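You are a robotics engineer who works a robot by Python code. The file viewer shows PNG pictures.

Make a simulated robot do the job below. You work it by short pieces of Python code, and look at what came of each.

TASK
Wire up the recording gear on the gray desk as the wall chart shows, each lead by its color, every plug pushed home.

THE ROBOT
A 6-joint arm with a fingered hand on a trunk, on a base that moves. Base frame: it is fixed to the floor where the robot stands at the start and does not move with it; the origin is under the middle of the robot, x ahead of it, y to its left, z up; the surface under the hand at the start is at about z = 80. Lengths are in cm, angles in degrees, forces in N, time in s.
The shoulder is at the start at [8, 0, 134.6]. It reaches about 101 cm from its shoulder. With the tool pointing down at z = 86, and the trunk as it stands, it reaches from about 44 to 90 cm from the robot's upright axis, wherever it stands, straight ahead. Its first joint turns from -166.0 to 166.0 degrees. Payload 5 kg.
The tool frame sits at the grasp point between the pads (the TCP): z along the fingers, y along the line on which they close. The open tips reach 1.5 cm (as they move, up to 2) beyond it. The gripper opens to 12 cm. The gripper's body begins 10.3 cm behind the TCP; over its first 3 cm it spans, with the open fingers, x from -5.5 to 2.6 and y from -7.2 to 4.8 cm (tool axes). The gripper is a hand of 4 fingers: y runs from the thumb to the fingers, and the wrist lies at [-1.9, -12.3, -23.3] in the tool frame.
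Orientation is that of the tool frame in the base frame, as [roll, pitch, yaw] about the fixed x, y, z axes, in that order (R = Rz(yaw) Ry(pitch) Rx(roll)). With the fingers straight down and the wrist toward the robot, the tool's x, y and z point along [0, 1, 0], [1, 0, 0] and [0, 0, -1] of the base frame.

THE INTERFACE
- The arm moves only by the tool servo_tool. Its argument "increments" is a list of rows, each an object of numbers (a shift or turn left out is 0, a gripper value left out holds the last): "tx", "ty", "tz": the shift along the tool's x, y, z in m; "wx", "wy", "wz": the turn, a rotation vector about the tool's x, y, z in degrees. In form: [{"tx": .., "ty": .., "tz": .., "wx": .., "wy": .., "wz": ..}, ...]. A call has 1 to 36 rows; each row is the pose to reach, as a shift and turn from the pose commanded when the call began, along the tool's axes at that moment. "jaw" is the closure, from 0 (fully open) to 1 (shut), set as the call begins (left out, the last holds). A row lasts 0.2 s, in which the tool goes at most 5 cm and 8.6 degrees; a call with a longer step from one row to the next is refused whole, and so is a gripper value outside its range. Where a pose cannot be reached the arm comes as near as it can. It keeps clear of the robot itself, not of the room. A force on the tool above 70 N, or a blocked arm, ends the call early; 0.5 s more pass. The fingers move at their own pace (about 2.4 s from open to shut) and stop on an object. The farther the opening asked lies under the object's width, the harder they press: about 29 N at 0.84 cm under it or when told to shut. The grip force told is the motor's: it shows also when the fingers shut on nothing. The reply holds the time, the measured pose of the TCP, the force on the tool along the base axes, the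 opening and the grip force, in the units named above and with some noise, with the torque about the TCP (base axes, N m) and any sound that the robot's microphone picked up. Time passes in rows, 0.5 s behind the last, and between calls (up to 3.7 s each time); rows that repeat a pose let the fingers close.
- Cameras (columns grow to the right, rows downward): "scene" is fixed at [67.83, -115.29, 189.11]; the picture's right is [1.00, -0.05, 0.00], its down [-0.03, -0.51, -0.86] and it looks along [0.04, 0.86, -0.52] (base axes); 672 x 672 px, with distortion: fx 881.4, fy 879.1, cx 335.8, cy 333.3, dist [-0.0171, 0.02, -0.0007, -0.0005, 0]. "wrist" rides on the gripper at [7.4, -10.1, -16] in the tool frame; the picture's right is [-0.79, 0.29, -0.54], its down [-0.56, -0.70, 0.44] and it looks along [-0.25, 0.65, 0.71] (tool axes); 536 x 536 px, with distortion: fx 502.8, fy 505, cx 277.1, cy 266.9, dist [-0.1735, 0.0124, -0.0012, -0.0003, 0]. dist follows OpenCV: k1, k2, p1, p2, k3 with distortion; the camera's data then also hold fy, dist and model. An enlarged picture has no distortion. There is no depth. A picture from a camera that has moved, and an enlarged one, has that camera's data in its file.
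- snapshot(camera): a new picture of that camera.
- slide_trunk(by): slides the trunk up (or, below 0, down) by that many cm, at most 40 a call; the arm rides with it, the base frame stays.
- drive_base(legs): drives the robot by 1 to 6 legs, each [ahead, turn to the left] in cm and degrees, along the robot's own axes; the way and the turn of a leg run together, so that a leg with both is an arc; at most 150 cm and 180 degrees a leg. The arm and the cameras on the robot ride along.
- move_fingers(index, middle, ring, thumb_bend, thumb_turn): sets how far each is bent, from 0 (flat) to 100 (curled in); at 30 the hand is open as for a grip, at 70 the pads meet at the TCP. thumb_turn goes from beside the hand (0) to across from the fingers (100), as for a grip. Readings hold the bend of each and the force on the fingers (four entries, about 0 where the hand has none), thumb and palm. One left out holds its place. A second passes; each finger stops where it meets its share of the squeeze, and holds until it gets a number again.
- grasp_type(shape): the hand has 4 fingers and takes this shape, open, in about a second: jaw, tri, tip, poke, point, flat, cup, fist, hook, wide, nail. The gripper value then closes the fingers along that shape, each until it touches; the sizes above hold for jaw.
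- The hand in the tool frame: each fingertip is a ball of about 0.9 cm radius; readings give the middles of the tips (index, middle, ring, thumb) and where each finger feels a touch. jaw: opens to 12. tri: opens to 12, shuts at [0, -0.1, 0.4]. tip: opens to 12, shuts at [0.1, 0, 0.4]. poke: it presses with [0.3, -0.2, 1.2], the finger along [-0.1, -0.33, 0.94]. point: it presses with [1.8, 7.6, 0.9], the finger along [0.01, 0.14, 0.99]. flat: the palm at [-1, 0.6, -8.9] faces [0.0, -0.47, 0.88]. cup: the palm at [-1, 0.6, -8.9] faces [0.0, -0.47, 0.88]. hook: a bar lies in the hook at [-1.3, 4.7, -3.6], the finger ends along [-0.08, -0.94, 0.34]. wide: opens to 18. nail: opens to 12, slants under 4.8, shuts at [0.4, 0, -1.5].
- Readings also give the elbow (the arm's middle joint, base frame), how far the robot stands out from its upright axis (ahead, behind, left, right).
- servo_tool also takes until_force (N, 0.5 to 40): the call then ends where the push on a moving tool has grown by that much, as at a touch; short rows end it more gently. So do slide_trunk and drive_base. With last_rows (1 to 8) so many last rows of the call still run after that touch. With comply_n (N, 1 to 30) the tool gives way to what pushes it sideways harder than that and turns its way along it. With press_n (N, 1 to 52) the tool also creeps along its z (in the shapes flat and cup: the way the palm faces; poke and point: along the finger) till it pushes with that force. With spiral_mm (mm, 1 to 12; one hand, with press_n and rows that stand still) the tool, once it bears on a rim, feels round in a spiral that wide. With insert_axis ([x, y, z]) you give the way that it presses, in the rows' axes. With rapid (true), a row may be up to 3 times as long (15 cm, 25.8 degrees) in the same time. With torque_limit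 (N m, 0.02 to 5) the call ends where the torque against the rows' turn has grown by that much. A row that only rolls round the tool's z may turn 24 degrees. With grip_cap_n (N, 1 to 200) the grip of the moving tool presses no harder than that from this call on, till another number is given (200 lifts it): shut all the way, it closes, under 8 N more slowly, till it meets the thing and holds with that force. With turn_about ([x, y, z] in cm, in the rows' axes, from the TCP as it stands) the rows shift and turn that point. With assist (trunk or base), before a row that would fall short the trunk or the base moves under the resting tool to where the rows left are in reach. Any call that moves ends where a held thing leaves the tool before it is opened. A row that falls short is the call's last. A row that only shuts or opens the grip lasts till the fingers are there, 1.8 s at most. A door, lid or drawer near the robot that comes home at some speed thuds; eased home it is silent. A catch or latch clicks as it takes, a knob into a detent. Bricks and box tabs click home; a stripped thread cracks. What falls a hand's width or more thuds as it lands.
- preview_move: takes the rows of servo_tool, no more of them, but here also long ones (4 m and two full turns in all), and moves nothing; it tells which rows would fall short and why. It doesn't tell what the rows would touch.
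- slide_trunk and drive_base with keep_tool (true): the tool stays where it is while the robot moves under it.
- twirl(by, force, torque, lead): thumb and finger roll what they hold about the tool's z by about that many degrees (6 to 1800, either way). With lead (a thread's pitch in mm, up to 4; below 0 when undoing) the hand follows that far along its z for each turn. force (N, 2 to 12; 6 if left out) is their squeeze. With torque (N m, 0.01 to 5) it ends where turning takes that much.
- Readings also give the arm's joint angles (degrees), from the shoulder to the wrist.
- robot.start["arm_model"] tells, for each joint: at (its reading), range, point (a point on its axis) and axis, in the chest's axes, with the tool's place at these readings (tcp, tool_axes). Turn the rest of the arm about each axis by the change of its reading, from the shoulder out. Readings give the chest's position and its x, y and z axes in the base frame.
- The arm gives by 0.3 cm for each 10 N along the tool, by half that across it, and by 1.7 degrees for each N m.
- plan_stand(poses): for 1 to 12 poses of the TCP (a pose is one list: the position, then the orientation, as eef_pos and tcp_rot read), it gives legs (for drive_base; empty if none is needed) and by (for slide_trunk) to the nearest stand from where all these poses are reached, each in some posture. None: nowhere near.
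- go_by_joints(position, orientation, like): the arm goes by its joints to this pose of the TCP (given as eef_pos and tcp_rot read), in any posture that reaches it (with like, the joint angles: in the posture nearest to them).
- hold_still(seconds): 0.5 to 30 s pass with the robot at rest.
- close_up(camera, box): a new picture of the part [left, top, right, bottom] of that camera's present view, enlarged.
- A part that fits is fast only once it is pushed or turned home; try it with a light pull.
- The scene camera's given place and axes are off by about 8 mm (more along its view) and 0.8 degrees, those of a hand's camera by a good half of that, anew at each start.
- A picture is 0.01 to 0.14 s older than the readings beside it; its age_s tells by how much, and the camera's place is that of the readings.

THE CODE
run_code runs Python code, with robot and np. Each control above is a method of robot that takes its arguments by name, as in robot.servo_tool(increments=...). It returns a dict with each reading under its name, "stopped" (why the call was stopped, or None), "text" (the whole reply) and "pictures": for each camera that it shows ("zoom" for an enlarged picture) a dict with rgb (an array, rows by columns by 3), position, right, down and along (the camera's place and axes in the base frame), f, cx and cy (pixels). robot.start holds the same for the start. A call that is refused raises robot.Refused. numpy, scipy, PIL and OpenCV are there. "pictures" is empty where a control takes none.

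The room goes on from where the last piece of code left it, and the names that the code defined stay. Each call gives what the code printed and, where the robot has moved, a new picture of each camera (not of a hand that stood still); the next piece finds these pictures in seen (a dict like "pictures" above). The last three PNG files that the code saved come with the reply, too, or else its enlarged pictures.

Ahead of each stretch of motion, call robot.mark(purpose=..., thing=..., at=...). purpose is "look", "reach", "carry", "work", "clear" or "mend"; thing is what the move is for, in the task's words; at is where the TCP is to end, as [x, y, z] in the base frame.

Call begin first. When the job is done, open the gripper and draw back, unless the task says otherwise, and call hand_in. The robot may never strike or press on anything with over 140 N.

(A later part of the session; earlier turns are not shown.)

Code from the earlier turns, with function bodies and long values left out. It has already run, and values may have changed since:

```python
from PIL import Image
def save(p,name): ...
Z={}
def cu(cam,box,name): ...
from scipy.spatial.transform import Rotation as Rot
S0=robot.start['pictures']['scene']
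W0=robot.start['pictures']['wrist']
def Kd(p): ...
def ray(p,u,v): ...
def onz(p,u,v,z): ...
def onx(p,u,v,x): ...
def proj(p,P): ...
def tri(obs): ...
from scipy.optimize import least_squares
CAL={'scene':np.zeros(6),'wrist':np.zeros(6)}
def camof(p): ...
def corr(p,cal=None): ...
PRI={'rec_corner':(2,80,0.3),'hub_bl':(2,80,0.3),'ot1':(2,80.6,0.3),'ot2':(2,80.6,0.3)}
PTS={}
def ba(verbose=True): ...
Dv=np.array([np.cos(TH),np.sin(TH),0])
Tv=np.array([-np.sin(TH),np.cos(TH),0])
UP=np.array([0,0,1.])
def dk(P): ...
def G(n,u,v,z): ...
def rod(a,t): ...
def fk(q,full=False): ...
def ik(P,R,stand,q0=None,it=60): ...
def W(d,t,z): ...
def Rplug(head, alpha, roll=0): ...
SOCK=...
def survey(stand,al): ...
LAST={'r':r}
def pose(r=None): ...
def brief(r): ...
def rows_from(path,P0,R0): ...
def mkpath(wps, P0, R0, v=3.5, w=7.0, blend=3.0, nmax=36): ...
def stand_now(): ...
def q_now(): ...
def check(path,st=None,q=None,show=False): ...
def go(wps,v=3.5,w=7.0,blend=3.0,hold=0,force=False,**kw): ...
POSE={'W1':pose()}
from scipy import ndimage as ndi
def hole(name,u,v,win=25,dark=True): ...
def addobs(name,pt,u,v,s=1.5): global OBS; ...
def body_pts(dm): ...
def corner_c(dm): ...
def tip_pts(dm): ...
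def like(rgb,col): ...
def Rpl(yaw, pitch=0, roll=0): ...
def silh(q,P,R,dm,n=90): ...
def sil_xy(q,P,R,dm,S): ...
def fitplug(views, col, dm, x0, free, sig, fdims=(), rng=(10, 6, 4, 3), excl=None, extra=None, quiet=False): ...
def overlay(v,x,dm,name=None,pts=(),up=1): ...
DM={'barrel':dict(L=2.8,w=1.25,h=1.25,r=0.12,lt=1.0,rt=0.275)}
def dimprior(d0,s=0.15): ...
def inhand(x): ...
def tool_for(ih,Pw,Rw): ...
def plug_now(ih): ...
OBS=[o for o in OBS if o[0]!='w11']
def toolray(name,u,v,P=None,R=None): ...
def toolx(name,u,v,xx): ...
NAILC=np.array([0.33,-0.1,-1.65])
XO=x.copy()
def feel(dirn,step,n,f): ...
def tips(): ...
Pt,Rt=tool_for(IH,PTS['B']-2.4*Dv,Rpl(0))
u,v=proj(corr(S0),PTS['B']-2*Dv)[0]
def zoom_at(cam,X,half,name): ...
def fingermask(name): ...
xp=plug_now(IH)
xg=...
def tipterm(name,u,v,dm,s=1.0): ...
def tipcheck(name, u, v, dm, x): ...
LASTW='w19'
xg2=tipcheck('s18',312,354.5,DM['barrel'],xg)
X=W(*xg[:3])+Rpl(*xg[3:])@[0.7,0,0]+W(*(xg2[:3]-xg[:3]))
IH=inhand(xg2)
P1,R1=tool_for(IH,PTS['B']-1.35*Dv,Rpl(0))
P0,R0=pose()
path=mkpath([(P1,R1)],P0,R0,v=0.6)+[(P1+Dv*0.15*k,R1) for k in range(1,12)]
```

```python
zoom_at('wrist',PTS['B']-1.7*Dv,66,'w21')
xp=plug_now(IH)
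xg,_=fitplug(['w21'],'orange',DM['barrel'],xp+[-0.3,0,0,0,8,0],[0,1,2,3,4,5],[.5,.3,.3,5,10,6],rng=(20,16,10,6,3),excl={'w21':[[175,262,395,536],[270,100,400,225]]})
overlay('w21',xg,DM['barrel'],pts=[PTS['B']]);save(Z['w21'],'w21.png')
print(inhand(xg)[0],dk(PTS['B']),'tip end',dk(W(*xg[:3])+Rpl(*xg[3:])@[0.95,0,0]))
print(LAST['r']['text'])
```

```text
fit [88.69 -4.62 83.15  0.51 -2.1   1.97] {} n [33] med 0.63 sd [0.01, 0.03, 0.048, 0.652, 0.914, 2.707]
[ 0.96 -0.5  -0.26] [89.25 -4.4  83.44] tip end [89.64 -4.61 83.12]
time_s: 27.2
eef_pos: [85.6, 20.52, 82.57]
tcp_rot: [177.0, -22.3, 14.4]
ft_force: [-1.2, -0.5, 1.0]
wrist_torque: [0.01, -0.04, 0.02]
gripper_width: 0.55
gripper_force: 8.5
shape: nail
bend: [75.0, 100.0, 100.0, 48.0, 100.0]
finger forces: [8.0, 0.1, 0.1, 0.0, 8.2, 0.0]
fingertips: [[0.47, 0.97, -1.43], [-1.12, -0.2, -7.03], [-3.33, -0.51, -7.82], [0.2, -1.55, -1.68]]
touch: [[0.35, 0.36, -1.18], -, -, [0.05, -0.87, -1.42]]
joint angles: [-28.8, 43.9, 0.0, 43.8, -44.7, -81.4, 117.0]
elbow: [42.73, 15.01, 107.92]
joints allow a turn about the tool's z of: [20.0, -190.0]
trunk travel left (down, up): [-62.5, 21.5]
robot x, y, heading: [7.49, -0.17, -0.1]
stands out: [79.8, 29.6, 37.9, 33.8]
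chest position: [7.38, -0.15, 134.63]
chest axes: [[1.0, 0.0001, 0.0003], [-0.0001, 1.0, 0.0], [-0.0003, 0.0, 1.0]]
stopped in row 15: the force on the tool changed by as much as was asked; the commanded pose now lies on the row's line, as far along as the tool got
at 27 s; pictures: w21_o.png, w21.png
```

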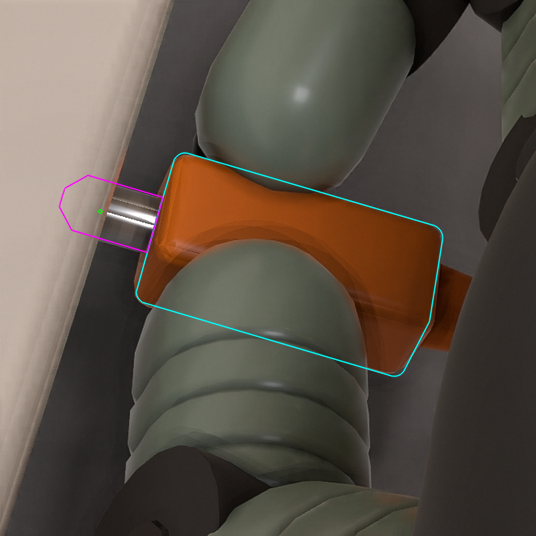

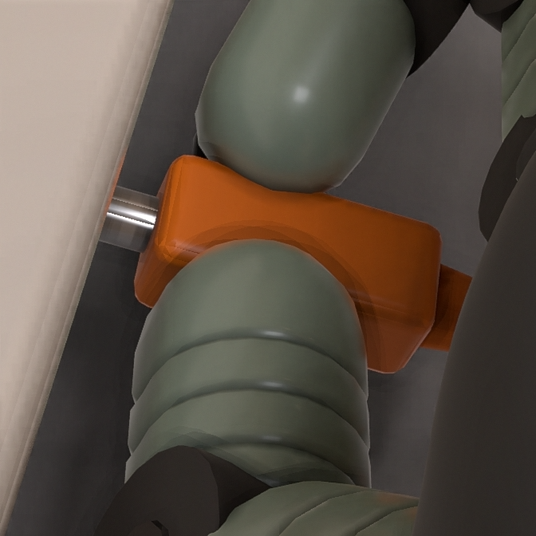

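```python
P0,R0=pose()
r=brief(robot.servo_tool(increments=[dict(tx=0)]*2,jaw=1.0,grip_cap_n=16));tips()
P0,R0=pose()
path=[(P0+Dv*0.15*k+Tv*0.1*min(1,k/2),R0) for k in range(1,7)]
r=brief(robot.servo_tool(increments=rows_from(path,P0,R0),until_force=14));tips()
zoom_at('wrist',PTS['B']-1.4*Dv,66,'w22')
```

```text
t 27.9 stop: None | DTz [87.92 -4.86 82.54] rot [177.0, -22.3, 14.3] | F(DTz) [-1.61 -0.14  0.7 ] w 0.5 gf 16.3 q [-28.9, 43.9, 0.0, 43.8, -44.7, -81.5, 117.1]
   > mean force: [-1.86, -0.82, 0.43]
   > touch: [[0.23, 0.27, -1.0], -, -, [-0.01, -0.73, -1.2]]
   > joints allow a turn about the tool's z of: [20.0, -190.0]
tips [[87.75, -5.75, 84.09], [87.57, -3.21, 84.09]] [0.47, 0.97, -1.43] [0.2, -1.55, -1.68] [14.7, 0.0, 0.0, 0.0, 14.2, 0.0]
touch [[87.74, -5.07, 83.56], None, None, [87.5, -4.05, 83.61]]
t 29.5 stop: None | DTz [88.55 -4.79 82.47] rot [176.8, -22.3, 14.4] | F(DTz) [-10.08  -1.55   1.5 ] w 0.49 gf 16.1 q [-28.8, 46.0, 0.0, 39.7, -44.9, -80.1, 118.4]
   > touch: [[0.27, 0.42, -1.01], -, -, [-0.08, -0.75, -1.18]]
   > joints allow a turn about the tool's z of: [10.0, -190.0]
   > heard: snap
tips [[88.38, -5.67, 84.02], [88.11, -3.18, 84.01]] [0.47, 0.97, -1.43] [0.12, -1.49, -1.7] [16.1, 0.0, 0.1, 0.1, 14.7, 0.0]
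touch [[88.39, -5.14, 83.53], None, None, [88.08, -3.95, 83.49]]
at 30 s; pictures: scene, wrist, w22.png
```

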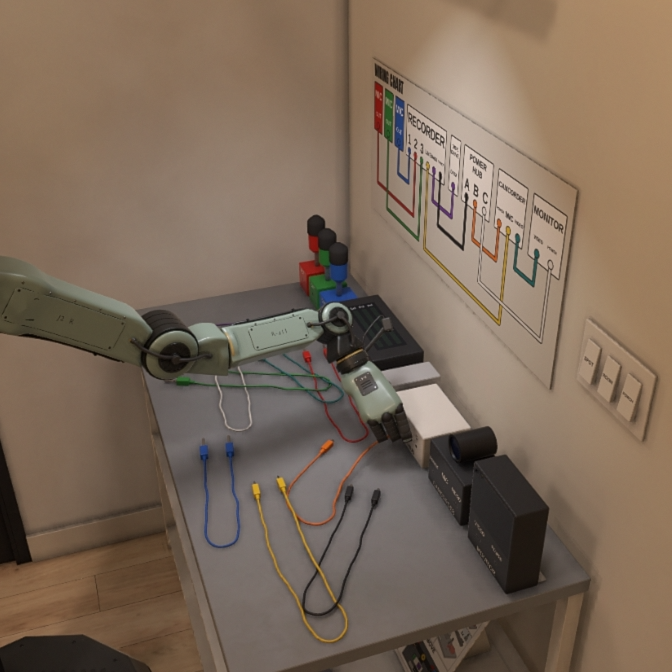

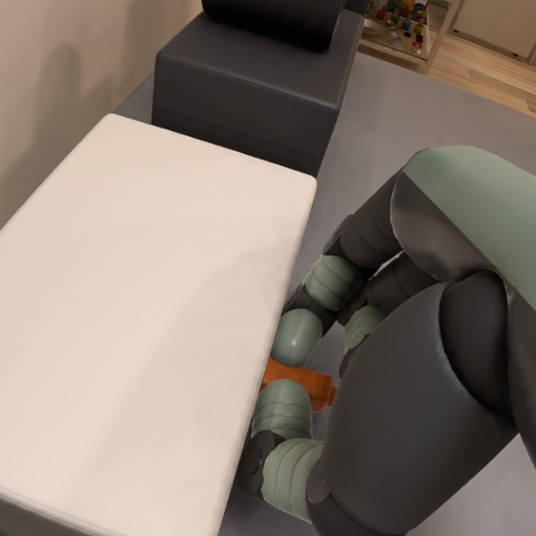

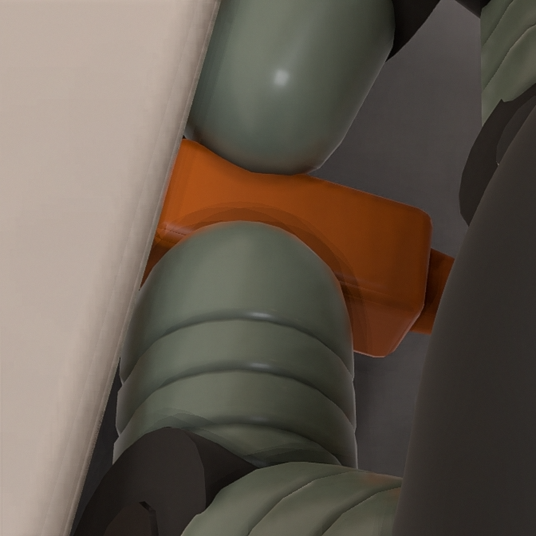

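```python
xg,_=fitplug(['w22'],'orange',DM['barrel'],[89.25,-4.4,83.44,0,0,0],[0,1,2,3],[.5,.3,.1,3],rng=(20,16,10,6,3),excl={'w22':[[0,0,200,536],[140,250,360,536],[185,100,330,185]]})
overlay('w22',xg,DM['barrel'])
for i in range(5):
    s=robot.snapshot(camera='wrist');p=s['pictures']['wrist'];print(dk(p['position']),p['along'].tolist(),p['age_s'],s.get('time_s'),s.get('eef_pos'))
print(dk(Z['w22']['position']),dk(seen['wrist']['position']),s['text'])
P,R=pose();print(dk(P+R@[7.4,-10.1,-16]))
```

```text
fit [89.16 -4.57 83.4   1.75  0.    0.  ] {} n [24] med 0.24 sd [0.028, 0.08, 0.121, 0.587]
[89.89  5.92 99.69] [0.1925, -0.6634, -0.723] 0.109 None None
[89.89  5.92 99.69] [0.1925, -0.6634, -0.723] 0.109 None None
[89.89  5.92 99.69] [0.1925, -0.6634, -0.723] 0.109 None None
[89.89  5.92 99.69] [0.1925, -0.6634, -0.723] 0.109 None None
[89.89  5.92 99.69] [0.1925, -0.6634, -0.723] 0.109 None None
[89.89  5.92 99.69] [89.89  5.92 99.69] taken
[90.    6.14 99.54]
at 30 s; pictures: w22_o.png
```

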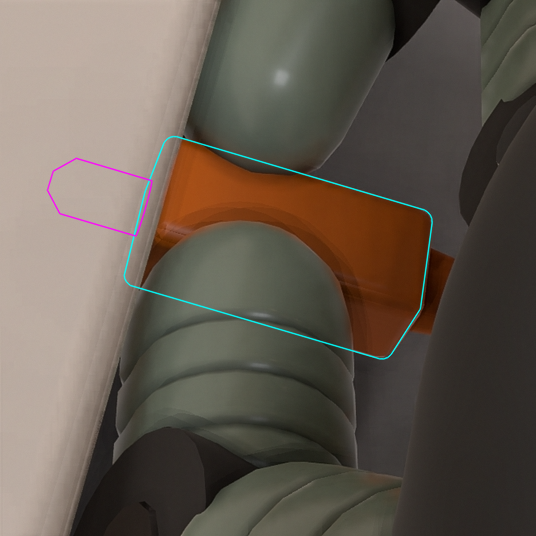

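```python
def crop(name,box,k,out):
    im=Image.fromarray(Z[name]['rgb']).crop(box);im=im.resize((im.width*k,im.height*k),Image.LANCZOS);im.save(out+'.png')
crop('s5',(290,400,660,640),3,'x1');crop('s6',(340,260,620,440),4,'x2');crop('b',(240,200,520,600),2,'x3')
```

```text
at 30 s; pictures: x1.png, x2.png, x3.png
```

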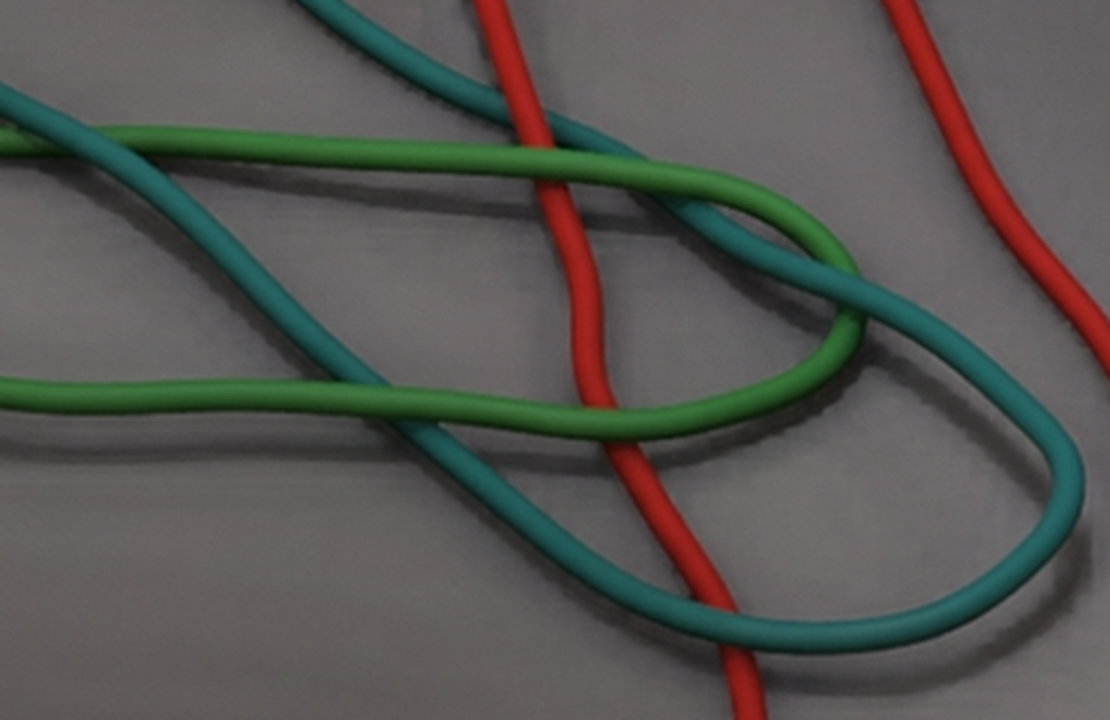

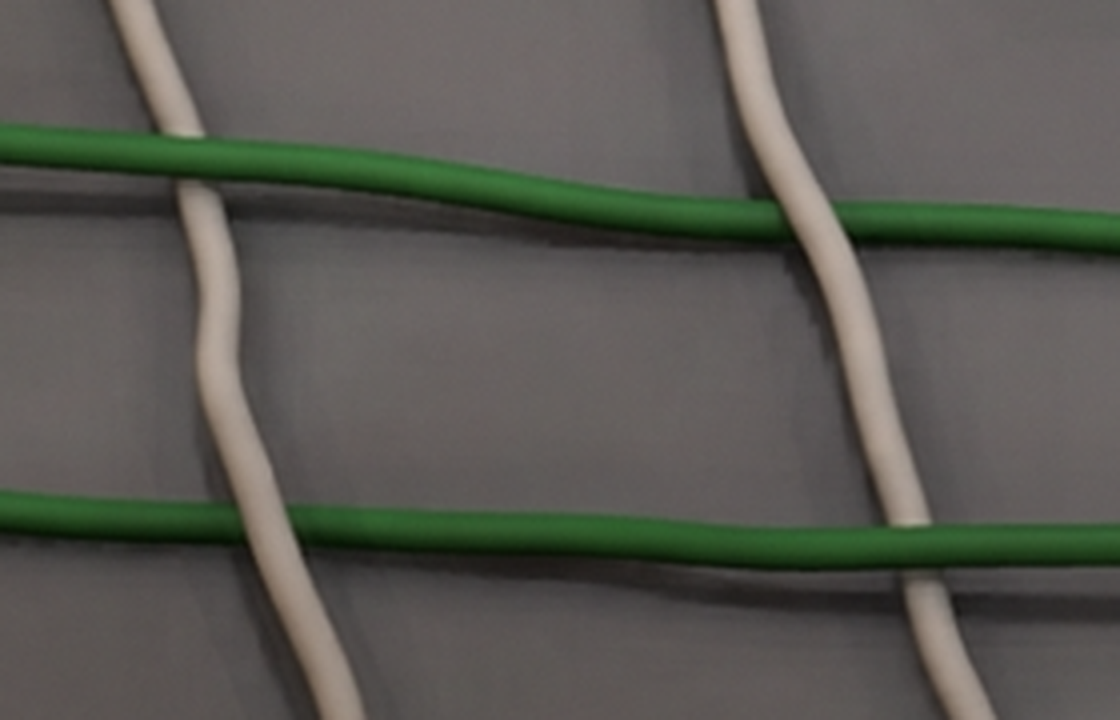

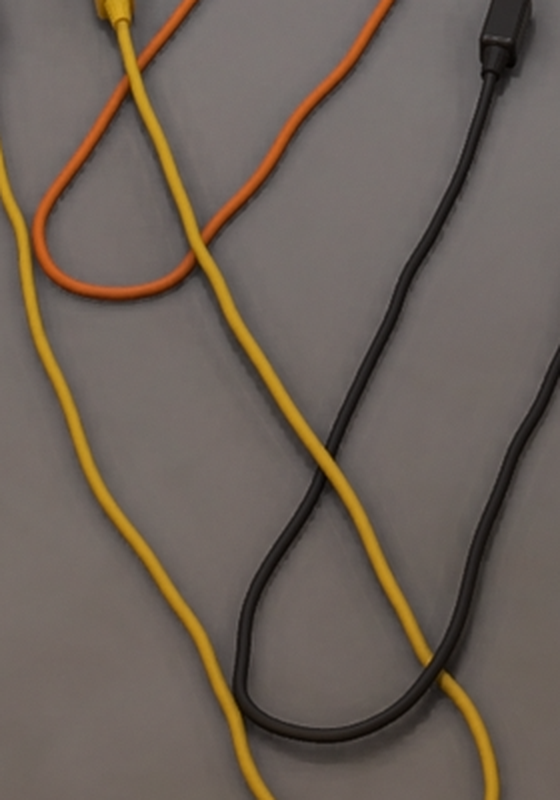

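```python
DM.update(jack=dict(L=3.0,w=1.6,h=1.6,r=0.12,lt=2.9,rt=0.317,ch=0.2),mini=dict(L=2.6,w=1.3,h=1.2,r=0.12,lt=1.4,rt=0.175,ch=0.12),usb=dict(L=2.8,w=1.6,h=1.1,r=0.12,lt=0.9,tw=1.2,th=0.45),hdmi=dict(L=2.8,w=2.1,h=1.2,r=0.12,lt=0.95,tw=1.4,th=0.45))
KIND=dict(orange='barrel',black='barrel',white='barrel',red='jack',green='jack',blue='jack',yellow='mini',purple='usb',teal='hdmi')
def guess(name,f,b,dm):
    F=G(name,*f,80+dm['h']);B=G(name,*b,80+dm['h']);d=dk(F-B);c=(F+B)/2+(F-B)/np.linalg.norm(F-B)*dm['L']/2
    return np.array([*dk(c)[:2],79.97+dm['h']/2,np.degrees(np.arctan2(d[1],d[0])),0,0])
XP={}
for key,name,col,f,b in [('t1','s5','teal',(118,306),(160,336)),('t2','s5','teal',(222,261),(263,290)),('p1','s5','purple',(316,94),(250,99)),('p2','s5','purple',(333,155),(267,160)),('r1','s5','red',(426,309),(436,344)),('r2','s5','red',(548,291),(563,325)),('g1','s6','green',(207,280),(282,278)),('g2','s6','green',(162,355),(238,355)),('w1','s6','white',(346,146),(353,178)),('w2','s6','white',(475,130),(488,161)),('b1','s11','blue',(112,153),(115,203)),('b2','s11','blue',(265,136),(270,184)),('y1','s11','yellow',(420,384),(433,437)),('y2','s11','yellow',(566,350),(581,399)),('k1','s10','black',(362,396),(347,449)),('k2','s10','black',(524,420),(506,474)),('o1','s10','orange',(242,125),(206,170))]:
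    d0=DM[KIND[col]];x0=guess(name,f,b,d0);print(key,end=' ')
    x,dm=fitplug([name],col,d0,x0,[0,1,3],[.5,.5,4],fdims=('L','w','h'),rng=(6,4,3,3),extra=dimprior(d0,0.3));XP[key]=x
```

```text
t1 fit [ 69.48  37.47  80.57 114.89   0.     0.  ] {'L': 2.707, 'w': 2.01, 'h': 1.134} n [80] med 0.01 sd [0.014, 0.017, 0.643, 0.025, 0.019, 0.019]
t2 fit [ 74.15  39.35  80.57 111.33   0.     0.  ] {'L': 2.71, 'w': 2.007, 'h': 1.136} n [79] med 0.03 sd [0.015, 0.018, 0.653, 0.027, 0.019, 0.02]
p1 fit [81.49 51.04 80.52 -7.6   0.    0.  ] {'L': 2.755, 'w': 1.7, 'h': 1.175} n [79] med 0.04 sd [0.012, 0.022, 0.795, 0.02, 0.141, 0.083]
p2 fit [80.73 46.08 80.52 -7.88  0.    0.  ] {'L': 2.75, 'w': 1.688, 'h': 1.18} n [78] med 0.04 sd [0.012, 0.021, 0.772, 0.02, 0.139, 0.083]
r1 fit [80.43 33.06 80.77 85.45  0.    0.  ] {'L': 2.501, 'w': 1.414, 'h': 1.505} n [79] med 0.15 sd [0.017, 0.039, 0.649, 0.074, 0.017, 0.048]
r2 fit [85.28 32.72 80.77 86.91  0.    0.  ] {'L': 2.678, 'w': 1.422, 'h': 1.491} n [83] med 0.12 sd [0.016, 0.031, 0.612, 0.06, 0.016, 0.038]
g1 fit [ 53.04  36.15  80.77 163.7    0.     0.  ] {'L': 2.751, 'w': 1.512, 'h': 1.408} n [63] med 0.26 sd [0.019, 0.023, 1.072, 0.028, 0.158, 0.106]
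g2 fit [ 50.6   31.87  80.77 155.28   0.     0.  ] {'L': 2.735, 'w': 1.436, 'h': 1.423} n [79] med 0.11 sd [0.013, 0.018, 0.714, 0.018, 0.054, 0.038]
w1 fit [60.04 44.22 80.55 84.74  0.    0.  ] {'L': 2.697, 'w': 1.166, 'h': 1.129} n [83] med 0.23 sd [0.019, 0.088, 0.509, 0.173, 0.016, 0.108]
w2 fit [65.02 43.73 80.55 89.96  0.    0.  ] {'L': 2.66, 'w': 1.141, 'h': 1.161} n [77] med 0.13 sd [0.014, 0.052, 0.553, 0.1, 0.02, 0.063]
b1 fit [51.23  6.82 80.77 80.41  0.    0.  ] {'L': 2.938, 'w': 1.452, 'h': 1.598} n [74] med 0.12 sd [0.018, 0.112, 0.34, 0.22, 0.012, 0.175]
b2 fit [56.17  6.03 80.77 80.39  0.    0.  ] {'L': 2.891, 'w': 1.455, 'h': 1.615} n [74] med 0.12 sd [0.025, 0.124, 0.324, 0.248, 0.011, 0.196]
y1 fit [57.96 -7.11 80.57 83.26  0.    0.  ] {'L': 2.734, 'w': 1.153, 'h': 1.197} n [77] med 0.24 sd [0.016, 0.062, 0.399, 0.122, 0.012, 0.107]
y2 fit [62.68 -7.1  80.57 84.04  0.    0.  ] {'L': 2.571, 'w': 1.146, 'h': 1.254} n [76] med 0.12 sd [0.014, 0.043, 0.438, 0.083, 0.013, 0.073]
k1 fit [ 74.43 -13.47  80.55  58.03   0.     0.  ] {'L': 2.706, 'w': 1.142, 'h': 1.157} n [63] med 0.14 sd [0.015, 0.042, 0.521, 0.076, 0.016, 0.071]
k2 fit [ 78.72 -16.13  80.55  55.84   0.     0.  ] {'L': 2.71, 'w': 1.141, 'h': 1.154} n [62] med 0.17 sd [0.017, 0.042, 0.523, 0.077, 0.017, 0.072]
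o1 fit [75.32  0.48 80.55 44.52  0.    0.  ] {'L': 2.765, 'w': 1.147, 'h': 1.178} n [81] med 0.11 sd [0.012, 0.018, 0.446, 0.033, 0.016, 0.029]
at 30 s; pictures: none, as the robot has not moved
```

```python
DM['jack'].update(L=2.75,w=1.43,h=1.43);DM['mini'].update(L=2.75,w=1.15,h=1.15);DM['usb'].update(L=2.75,w=1.75,h=1.15);DM['hdmi'].update(L=2.73,w=2.01,h=1.15)
def camRP(p):
    R=np.array([p['right'],p['down'],p['along']],float).T;U,_,Vt=np.linalg.svd(R);return np.array(p['position'],float),U@Vt
def rpose(r=None):
    r=r or LAST['r'];return np.array(r['eef_pos'],float),Rot.from_euler('xyz',r['tcp_rot'],degrees=True).as_matrix()
MS=[(rpose(robot.start),W0),(POSE['W1'],Z['W1']),(POSE['w6'],Z['w6']),(POSE['w14'],Z['w14']),(rpose(),Z['w22'])]
for (P,R),p in MS:
    c,Rc=camRP(p);print(R.T@(c-P),Rot.from_matrix(R.T@Rc).as_euler('xyz',degrees=True))
def mount():
    global TTC,RTC
    RTC=Rot.from_matrix(np.array([R.T@camRP(p)[1] for (P,R),p in MS])).mean().as_matrix()
    TTC=np.mean([(camRP(p)[1]@RTC.T).T@(camRP(p)[0]-P) for (P,R),p in MS],0)
mount();print(TTC)
def pose(r=None):
    if r is not None:return rpose(r)
    if LAST.get('posefor') is not LAST['r']:
        p=robot.snapshot(camera='wrist')['pictures']['wrist'];c,Rc=camRP(p);R=Rc@RTC.T;LAST['pose']=(c-R@TTC,R);LAST['posefor']=LAST['r'];LAST['wpic']=p
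    return LAST['pose'][0].copy(),LAST['pose'][1].copy()
print(dk(pose()[0]),dk(rpose()[0]))
def shift(d,n=2,hold=2,**kw):
    P0,R0=pose();path=[(P0+np.array(d)*k/n,R0) for k in range(1,n+1)];path+=[path[-1]]*hold
    return brief(robot.servo_tool(increments=rows_from(path,P0,R0),**kw))
robot.mark(purpose='work',thing='light pull on the orange plug',at=[float(a) for a in pose()[0]-0.36*Dv])
r=shift(-0.38*Dv,2,2);tips()
zoom_at('wrist',PTS['B']-1.4*Dv,66,'w23')
xg,_=fitplug(['w23'],'orange',DM['barrel'],[89.25,-4.4,83.44,0,0,0],[0,1,2,3],[.5,.3,.1,3],rng=(20,16,10,6,3),excl={'w23':[[0,0,200,536],[140,250,360,536],[185,100,330,185]]})
```

```text
[  7.32 -10.09 -16.14] [ 31.72  32.7  159.81]
[  7.31 -10.1  -16.04] [ 31.86  32.86 159.84]
[  7.46 -10.12 -16.03] [ 31.83  32.91 159.95]
[  7.46  -9.93 -16.04] [ 31.88  32.78 159.99]
[  7.36  -9.87 -16.17] [ 31.62  32.95 159.87]
[  7.38 -10.02 -16.08]
[88.44 -4.9  82.53] [88.55 -4.79 82.47]
t 30.4 stop: None | DTz [88.52 -4.76 82.52] rot [177.0, -22.3, 14.3] | F(DTz) [-3.96 -1.    0.1 ] w 0.51 gf 16.3 q [-28.8, 45.4, 0.0, 41.0, -44.8, -80.5, 118.0]
   > mean force: [-2.69, -2.74, 0.45]
   > touch: [[0.23, 0.37, -0.94], -, -, [-0.08, -0.78, -1.21]]
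   > joints allow a turn about the tool's z of: [10.0, -190.0]
tips [[88.34, -5.76, 84.12], [88.14, -3.16, 84.12]] [0.47, 0.97, -1.43] [0.18, -1.61, -1.68] [15.9, 0.0, 0.1, 0.0, 14.0, 0.0]
touch [[88.34, -5.18, 83.55], None, None, [88.03, -4.0, 83.63]]
fit [89.26 -4.55 83.46  1.01  0.    0.  ] {} n [21] med 0.24 sd [0.023, 0.071, 0.102, 0.697]
at 30 s; pictures: scene, wrist, w23.png
```

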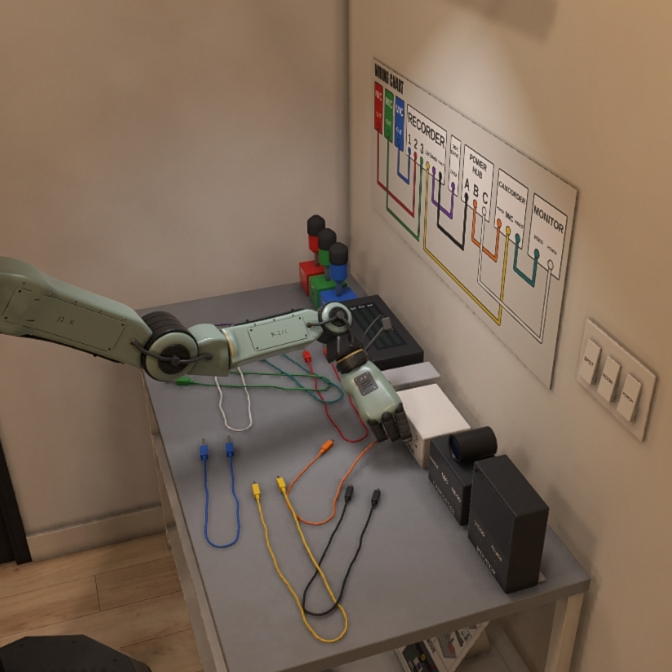

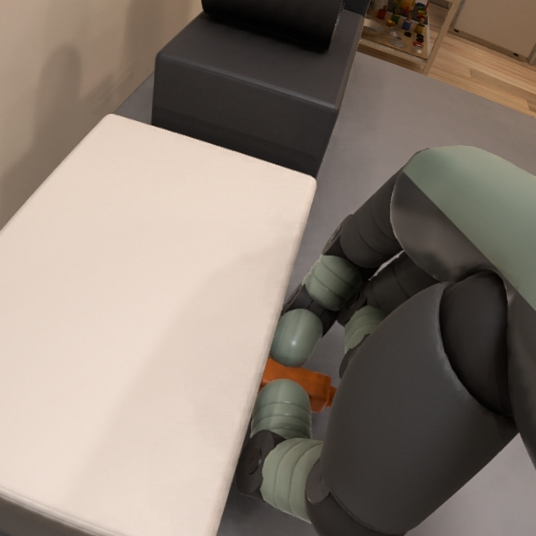

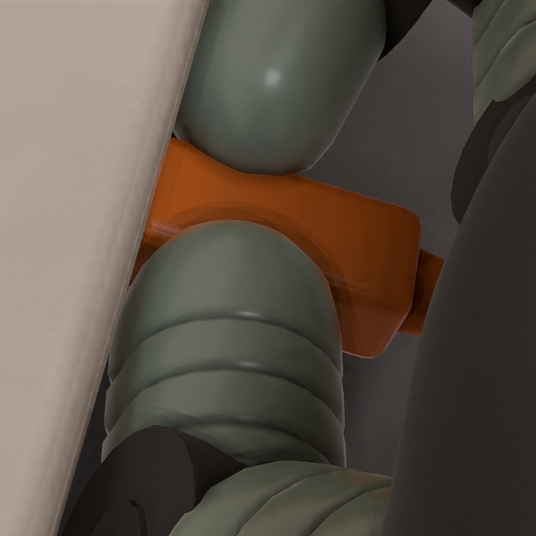

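```python
for p in (Z['w22'],Z['w23'],seen['wrist'],robot.snapshot(camera='wrist')['pictures']['wrist']):
    c,Rc=camRP(p);print(dk(c),Rot.from_matrix(Rc@RTC.T).as_euler('xyz',degrees=True),p['cx'],p['cy'],p['f'],p['age_s'])
print(LAST['r']['eef_pos'],LAST['r']['tcp_rot'],list(LAST['r']['pictures'].keys()))
for nm in('w22','w23'):
    g=Z[nm]['rgb'].astype(float).mean(2);k=np.argmin(np.gradient(ndi.gaussian_filter1d(g[400],1.5))[:200]);o,d=ray(corr(Z[nm]),k,400);print(nm,k,dk(o+d*(87.2-o[2])/d[2]))
```

```text
[89.89  5.92 99.69] [176.92 -22.15  14.32] 215.5 -218.6 1962.1 0.109
[89.91  5.94 99.75] [176.99 -22.29  14.32] 207.4 -218.6 1962.1 0.108
[89.91  5.94 99.75] [176.99 -22.29  14.32] 277.1 266.9 502.8 0.108
[89.91  5.94 99.75] [176.99 -22.29  14.32] 277.1 266.9 502.8 0.108
[86.12, 21.03, 82.52] [177.0, -22.3, 14.3] []
w22 107 [89.21 -0.7  87.2 ]
w23 95 [89.29 -0.69 87.2 ]
at 30 s; pictures: none, as the robot has not moved
```

```python
def pose(r=None):
    if r is not None:return rpose(r)
    if LAST.get('posefor') is not LAST['r']:
        p=robot.snapshot(camera='wrist')['pictures']['wrist'];c,Rc=camRP(p);R=Rc@RTC.T;P=c-R@TTC;P2,R2=rpose()
        if np.linalg.norm(P-P2)<0.4:P=0.65*P+0.35*P2;R=Rot.from_matrix(np.array([R,R2])).mean([0.65,0.35]).as_matrix()
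        LAST['pose']=(P,R);LAST['posefor']=LAST['r'];LAST['wpic']=p
    return LAST['pose'][0].copy(),LAST['pose'][1].copy()
r=shift(-0.33*Dv-0.08*Tv,2,2);tips()
zoom_at('wrist',PTS['B']-1.4*Dv,66,'w24')
xg,_=fitplug(['w24'],'orange',DM['barrel'],[89.25,-4.4,83.44,0,0,0],[0,1,2,3],[.5,.3,.1,3],rng=(20,16,10,6,3),excl={'w24':[[0,0,200,536],[140,250,360,536],[185,100,330,185]]})
```

```text
t 31.3 stop: None | DTz [88.4  -4.74 82.54] rot [176.9, -22.2, 14.5] | F(DTz) [3.37 0.44 0.  ] w 0.45 gf 15.6 q [-28.8, 44.8, 0.0, 42.4, -44.7, -81.0, 117.5]
   > mean force: [3.71, 1.13, -0.05]
   > touch: [[0.19, 0.33, -1.14], -, -, [0.07, -0.79, -1.19]]
   > joints allow a turn about the tool's z of: [20.0, -190.0]
tips [[88.23, -5.71, 84.01], [88.18, -3.2, 84.09]] [0.47, 0.97, -1.43] [0.36, -1.53, -1.69] [14.3, 0.0, 0.0, 0.1, 14.1, 0.0]
touch [[88.12, -5.09, 83.61], None, None, [88.06, -3.96, 83.56]]
fit [89.31 -4.48 83.43 -0.96  0.    0.  ] {} n [26] med 0.11 sd [0.021, 0.064, 0.097, 0.493]
at 31 s; pictures: scene, wrist, w24.png
```

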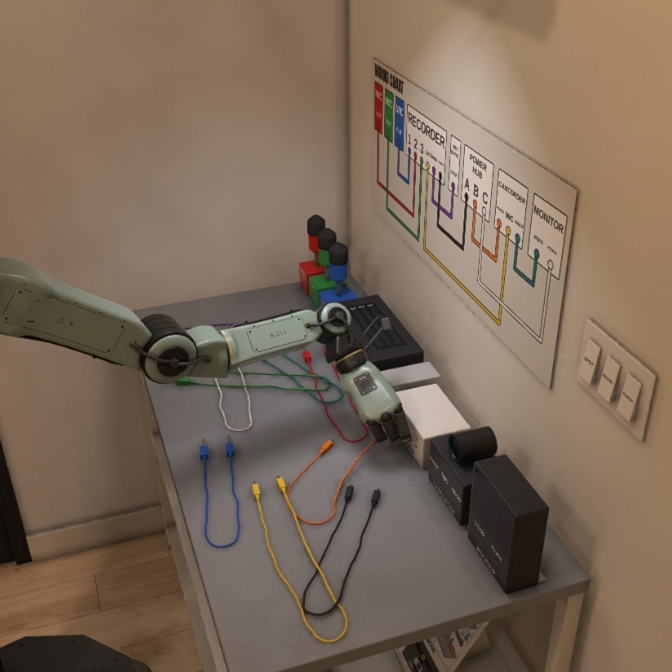

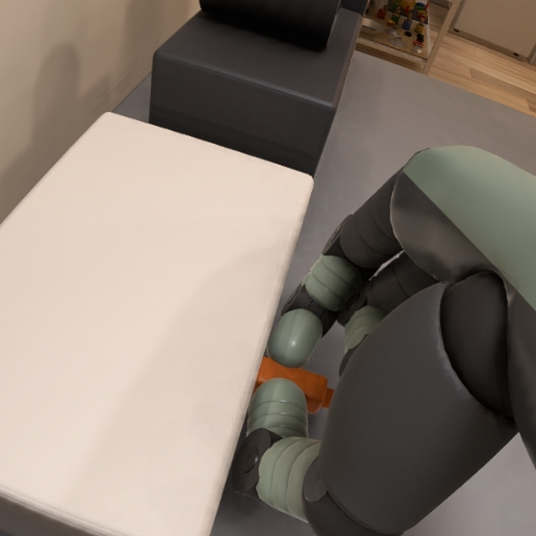

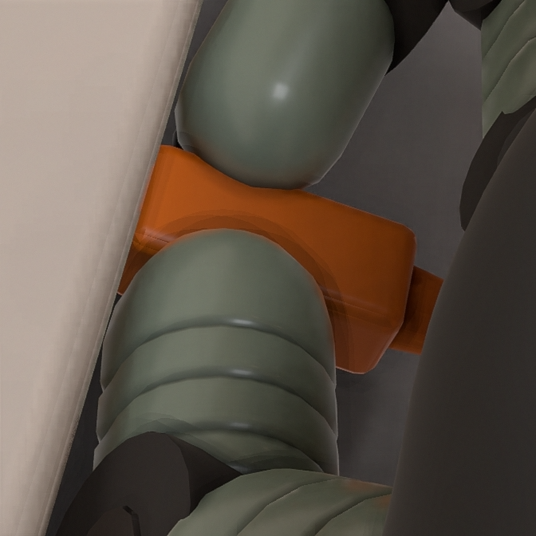

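```python
AL=20;ROLL=-4;ZD=79.97
def jaw_for(w):return float(1-w/12.0)
def grip_pose(x,back=1.65,side=0.0,zb=81.35,al=None,roll=None):
    # tool pose with the tips' midpoint beside the plug body; side>0 shifts the hand to the plug's right
    c=W(*x[:3])+Rpl(x[3])@[-back,-side,0];c[2]=zb;R=Rplug(x[3],AL if al is None else al,ROLL if roll is None else roll);return c-R@NAILC,R
def leave_to(wps,width,v=3.5,w=7.0,out=(-1.2,0,3.5),mark=None):
    P0,R0=pose();Pu=P0+W(*out)
    robot.mark(purpose='clear',thing='plugged lead',at=[float(a) for a in Pu])
    brief(robot.servo_tool(increments=[dict(tx=0)],jaw=jaw_for(width)))
    if mark:robot.mark(purpose='reach',thing=mark,at=[float(a) for a in wps[-1][0]])
    P0,R0=pose()
    return go([(P0+W(*out),R0)]+wps,v=v,w=w,blend=2.0)
Ph,Rh=grip_pose(XP['k1'],zb=82.9)
r=leave_to([(Ph+[0,0,3],Rh),(Ph,Rh)],2.0,mark='black lead plug');tips()
zoom_at('wrist',W(*XP['k1'][:3])-Rpl(58)@[1.2,0,0],110,'w25');zoom_at('scene',PTS['B']-3*Dv,45,'s20')
x,_=fitplug(['w25'],'black',DM['barrel'],XP['k1'],[0,1,3],[.3,.3,1.5],rng=(10,6,3));overlay('w25',x,DM['barrel'])
```

```text
t 33.2 stop: None | DTz [88.3  -4.73 82.7 ] rot [176.9, -22.2, 14.4] | F(DTz) [-0.46 -0.49  1.1 ] w 2.21 gf 0.0 q [-28.8, 45.0, 0.0, 42.1, -44.7, -81.0, 117.5]
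   > mean force: [0.16, 0.04, -0.34]
   > joints allow a turn about the tool's z of: [10.0, -190.0]
t 36.3 stop: None | DTz [ 73.52 -15.    81.08] rot [175.6, -20.1, 76.3] | F(DTz) [ 0.49 -0.46 -0.1 ] w 2.15 gf 0.1 q [-1.5, 8.5, 0.0, 98.7, 4.9, -62.2, 22.4]
   > joints allow a turn about the tool's z of: [110.0, -180.0]
tips [[75.03, -16.13, 82.74], [71.55, -14.14, 82.63]] [0.34, 1.97, -1.49] [0.25, -2.03, -1.72] [0.0, 0.0, 0.0, 0.0, 0.0, 0.0]
fit [ 74.51 -13.33  80.55  58.41   0.     0.  ] {} n [56] med 0.16 sd [0.007, 0.006, 0.289]
at 36 s; pictures: scene, wrist, w25.png, s20.png, w25_o.png
```

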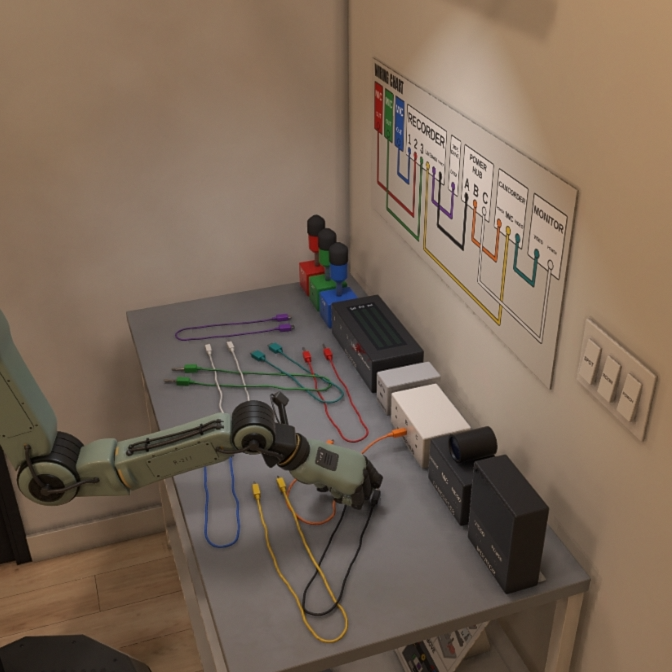

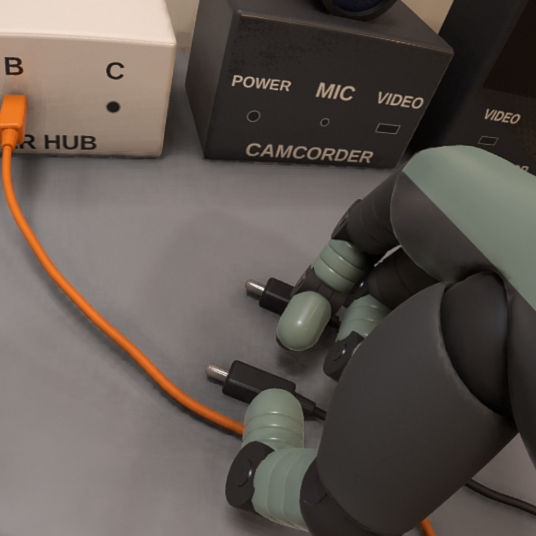

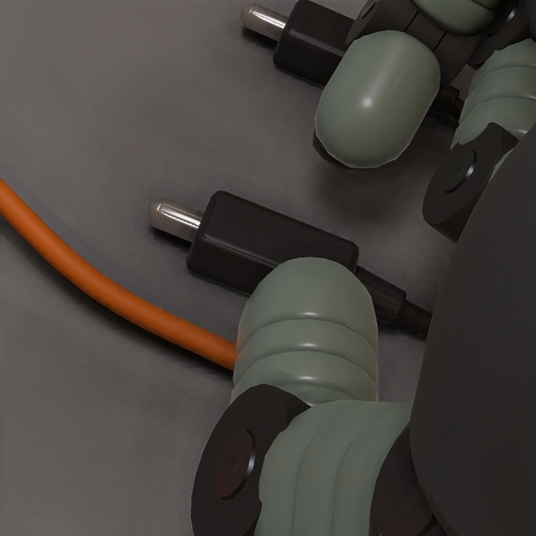

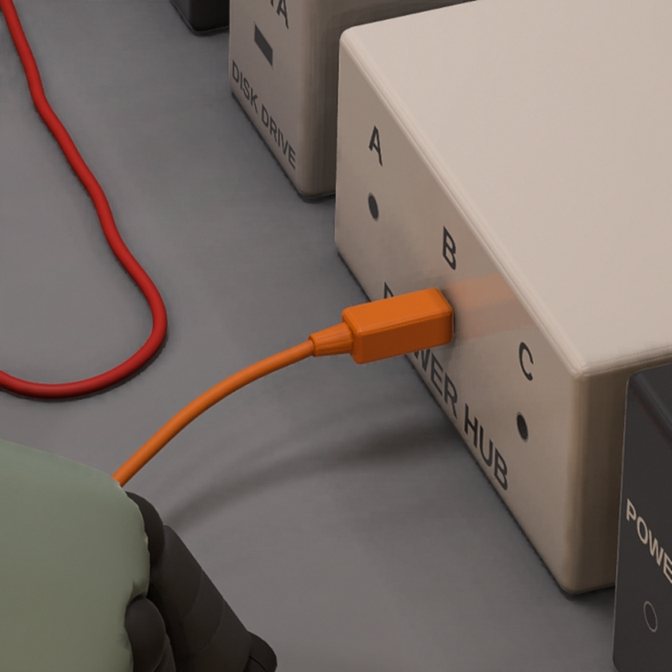

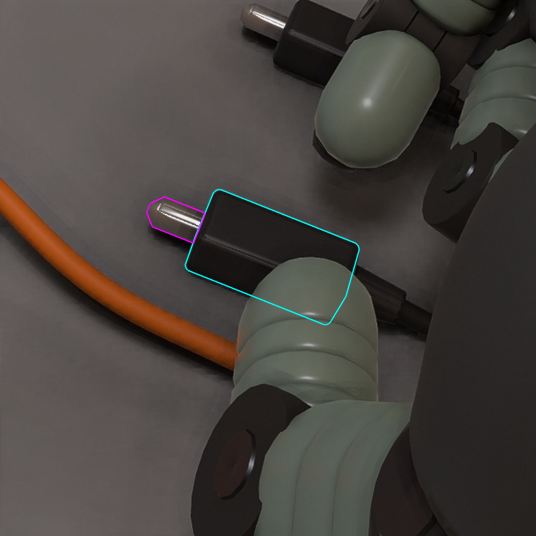

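```python
VC={}
def vkey(p):return tuple(np.round(np.array(p['position']),2))
def corr(p,cal=None,vc=None):
    k=camof(p);c=(cal or CAL)[k]
    if k=='wrist':c=c+(VC if vc is None else vc).get(vkey(p),0)
    R=np.array([p['right'],p['down'],p['along']],float).T
    U,_,Vt=np.linalg.svd(R);R=U@Vt
    R2=R@Rot.from_rotvec(np.radians(c[:3])).as_matrix()
    q=dict(p);q['position']=np.array(p['position'])+R@c[3:];q['right'],q['down'],q['along']=R2.T
    return q
FACE=[n for n in SOCK]
def ba(verbose=True):
    names=sorted(set(o[1] for o in OBS))
    names=[n for n in names if n in FACE or len(set(vkey(Z[o[0]]) for o in OBS if o[1]==n))>=2]
    X0=[PTS[n] if n in PTS else (W(89.22,SOCK[n],83.45) if n in FACE else tri([(corr(Z[o[0]]),o[2],o[3]) for o in OBS if o[1]==n])[0]) for n in names]
    idx={n:i for i,n in enumerate(names)};pics={}
    for o in OBS:
        if o[1] in idx: pics.setdefault(o[0],[]).append(o)
    vks=sorted(set(vkey(Z[a]) for a in pics if camof(Z[a])=='wrist'));nv=len(vks)*6
    fi=[idx[n] for n in FACE if n in idx]
    def res(x,detail=False):
        cal={'scene':x[:6],'wrist':x[6:12]};vc=dict(zip(vks,x[12:12+nv].reshape(-1,6)));X=x[12+nv:].reshape(-1,3);r=[];det=[]
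        for a,os in pics.items():
            q=corr(Z[a],cal,vc);uv=proj(q,np.array([X[idx[o[1]]] for o in os]))
            for o,w in zip(os,uv):
                e=w-np.array(o[2:4]);r+=list(e/o[4]);det.append((a,o[1],e,o[4]))
        r+=list(x[:3]/0.6)+list(x[3:6]/np.array([.6,.6,1.0]))+list(x[6:9]/0.35)+list(x[9:12]/np.array([.3,.3,.5]))
        r+=list((x[12:12+nv].reshape(-1,6)/[.06,.06,.06,.04,.04,.04]).ravel())
        for n,(k,val,s) in PRI.items():
            if n in idx:r.append((X[idx[n],k]-val)/s)
        F=X[fi];r+=list((F[:,2]-F[:,2].mean())/0.015)
        d=F@Dv;t=F@Tv;r+=list((d-np.polyval(np.polyfit(t,d,1),t))/0.02)
        return det if detail else np.array(r)
    s=least_squares(res,np.r_[CAL['scene'],CAL['wrist'],np.ravel([VC.get(k,np.zeros(6)) for k in vks]),np.ravel(X0)],loss='soft_l1',f_scale=2.0,max_nfev=25)
    CAL['scene']=s.x[:6].copy();CAL['wrist']=s.x[6:12].copy()
    for k,v in zip(vks,s.x[12:12+nv].reshape(-1,6)):VC[k]=v.copy()
    for n in names:PTS[n]=s.x[12+nv:].reshape(-1,3)[idx[n]].copy()
    if verbose:
        print('cal',CAL,'rms',np.sqrt(np.mean(s.fun**2)).round(2),'viewcorr rms',np.sqrt((s.x[12:12+nv].reshape(-1,6)**2).mean(0)))
        for a,n,e,sg in res(s.x,True):
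            if np.linalg.norm(e)>2.5*sg:print(' outlier',a,n,e)
    return s
def sock_outline(n,grow=0.0):
    X=PTS.get(n,W(89.22,SOCK[n],83.45));k=SK[n]
    if k in('usb','hdmi'):
        a,b=SKD[k];a=a/2+grow;b=b/2+grow;t=np.linspace(-1,1,14)
        o=np.r_[np.c_[t*a,0*t+b],np.c_[t*a,0*t-b],np.c_[0*t[::2]+a,t[::2]*b],np.c_[0*t[::2]-a,t[::2]*b]]
    else:
        a=np.linspace(0,2*np.pi,40,endpoint=False);o=np.c_[np.cos(a),np.sin(a)]*(SKD[k]+grow)
    return X,X+o[:,:1]*Tv+o[:,1:]*UP
SK=dict(MR='jack',MG='jack',MB='jack',R1='jack',R2='jack',R3='jack',LINE='mini',CM='mini',DATA='usb',DD='usb',POW='barrel',A='barrel',B='barrel',C='barrel',CP='barrel',MP='barrel',CV='hdmi',MV='hdmi')
SKD=dict(barrel=0.36,mini=0.26,jack=0.40,usb=(1.37,0.62),hdmi=(1.57,0.62))
def find_sock(name,n,win=14,add=True,s=1.2,fitsize=False):
    # match the socket's light ring against its dark inside
    q=corr(Z[name]);g=ndi.gaussian_filter(np.log(Z[name]['rgb'].astype(float).mean(2)+5),0.7)
    X,o=sock_outline(n);_,oi=sock_outline(n,-0.1);_,oo=sock_outline(n,0.1);c=proj(q,X)[0];a,b,e=proj(q,o),proj(q,oi),proj(q,oo)
    m=lambda p,d:ndi.map_coordinates(g,(p+d)[:,::-1].T,order=1,mode='nearest').mean()
    light=n in('A','B','C','DD','MR','MG','MB')
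    sc=(lambda d:m(e,d)-m(b,d)) if light else (lambda d:m(a,d)-0.5*m(b,d)-0.5*m(e,d))
    best=max(((sc(np.array([i,j])),i,j) for i in range(-win,win+1) for j in range(-win,win+1)))
    if light:
        h=hole(name,c[0]+best[1],c[1]+best[2],int(np.abs(e-c).max()+5));d=np.array(h[:2])-c;best=(best[0],*d)
    else:
        best=max(((sc(np.array([best[1]+i,best[2]+j])),best[1]+i,best[2]+j) for i in np.arange(-1,1.1,.25) for j in np.arange(-1,1.1,.25)))
    print(name,n,'score %.2f shift %.1f %.1f'%best,(c+best[1:]).round(1))
    if add:addobs(name,n,c[0]+best[1],c[1]+best[2],s)
cu('wrist',[225,40,425,240],'w26');cu('wrist',[416,90,536,210],'w27');cu('wrist',[0,30,160,190],'w28')
for n in('CP','CM','CV'):find_sock('w26',n)
find_sock('w27','MV',20);find_sock('w28','C')
for nm,ns in(('s4',['CP','CM','CV','MV','MP']),('s2',['R1','R2','R3','LINE','DATA','POW']),('w1',['LINE','DATA','POW']),('s1',['MB'])):
    for n in ns:find_sock(nm,n,8,s=1.0)
ba()
for n in FACE:
    if n in PTS:print(n,dk(PTS[n]))
x,_=fitplug(['s20'],'orange',DM['barrel'],[*dk(PTS['B']),0,0,0],[0,2,3,4,5],[.3,.3,3,3,5],rng=(6,3))
```

```text
w26 CP score 0.95 shift 2.8 -1.0 [ 77.8 217.3]
w26 CM score 0.96 shift 2.8 -0.8 [261.  233.4]
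w26 CV score 0.93 shift 2.2 -0.2 [424.8 247.6]
w27 MV score 1.07 shift 6.0 0.8 [307. 239.]
w28 C score 1.47 shift 5.6 -1.2 [391.1 282.8]
s4 CP score 0.22 shift -0.5 -0.2 [64.2 79.1]
s4 CM score 0.24 shift -0.2 -0.2 [115.  154.2]
s4 CV score 0.23 shift -0.8 -0.2 [168.5 233.2]
s4 MV score 0.29 shift -0.2 1.0 [279.5 397.1]
s4 MP score 0.35 shift -0.5 1.0 [360.5 516.8]
s2 R1 score 0.11 shift -0.5 -3.2 [57.2 95.6]
s2 R2 score 0.13 shift -0.5 -3.2 [ 94.5 150.5]
s2 R3 score 0.16 shift -0.8 -3.0 [132.8 207.5]
s2 LINE score 0.16 shift 0.0 -0.8 [172.8 266.4]
s2 DATA score 0.14 shift 0.5 0.0 [212.4 325.1]
s2 POW score 0.15 shift -0.2 -0.2 [253. 385.]
w1 LINE score 0.60 shift -0.8 0.0 [123.3 255.8]
w1 DATA score 0.53 shift -0.2 0.0 [240.4 297.5]
w1 POW score 0.50 shift 0.0 0.5 [349.1 336.2]
s1 MB score 0.18 shift -0.0 -2.8 [260.7 358.5]
cal {'scene': array([-0.15, -0.58, -0.14, -0.09, -0.06, -0.33]), 'wrist': array([-0.01,  0.1 , -0.07,  0.07, -0.52, -0.13])} rms 0.25 viewcorr rms [0.   0.02 0.01 0.02 0.01 0.01]
MB [89.3  46.64 83.46]
R1 [89.3  38.46 83.46]
R2 [89.29 34.04 83.46]
R3 [89.29 29.63 83.46]
LINE [89.29 25.2  83.46]
DATA [89.28 21.   83.46]
POW [89.28 16.8  83.46]
DD [89.27  8.58 83.46]
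A [89.27  0.59 83.46]
B [89.27 -4.42 83.46]
C [89.27 -9.44 83.46]
CP [ 89.26 -17.37  83.46]
CM [ 89.25 -21.98  83.46]
CV [ 89.25 -26.6   83.46]
MV [ 89.24 -35.53  83.46]
MP [ 89.24 -41.53  83.46]
fit [89.25 -4.42 83.46  0.24  0.58 -2.63] {} n [79] med 0.12 sd [0.015, 0.01, 1.122, 0.947, 1.829]
at 36 s; pictures: w26.png, w27.png, w28.png
```

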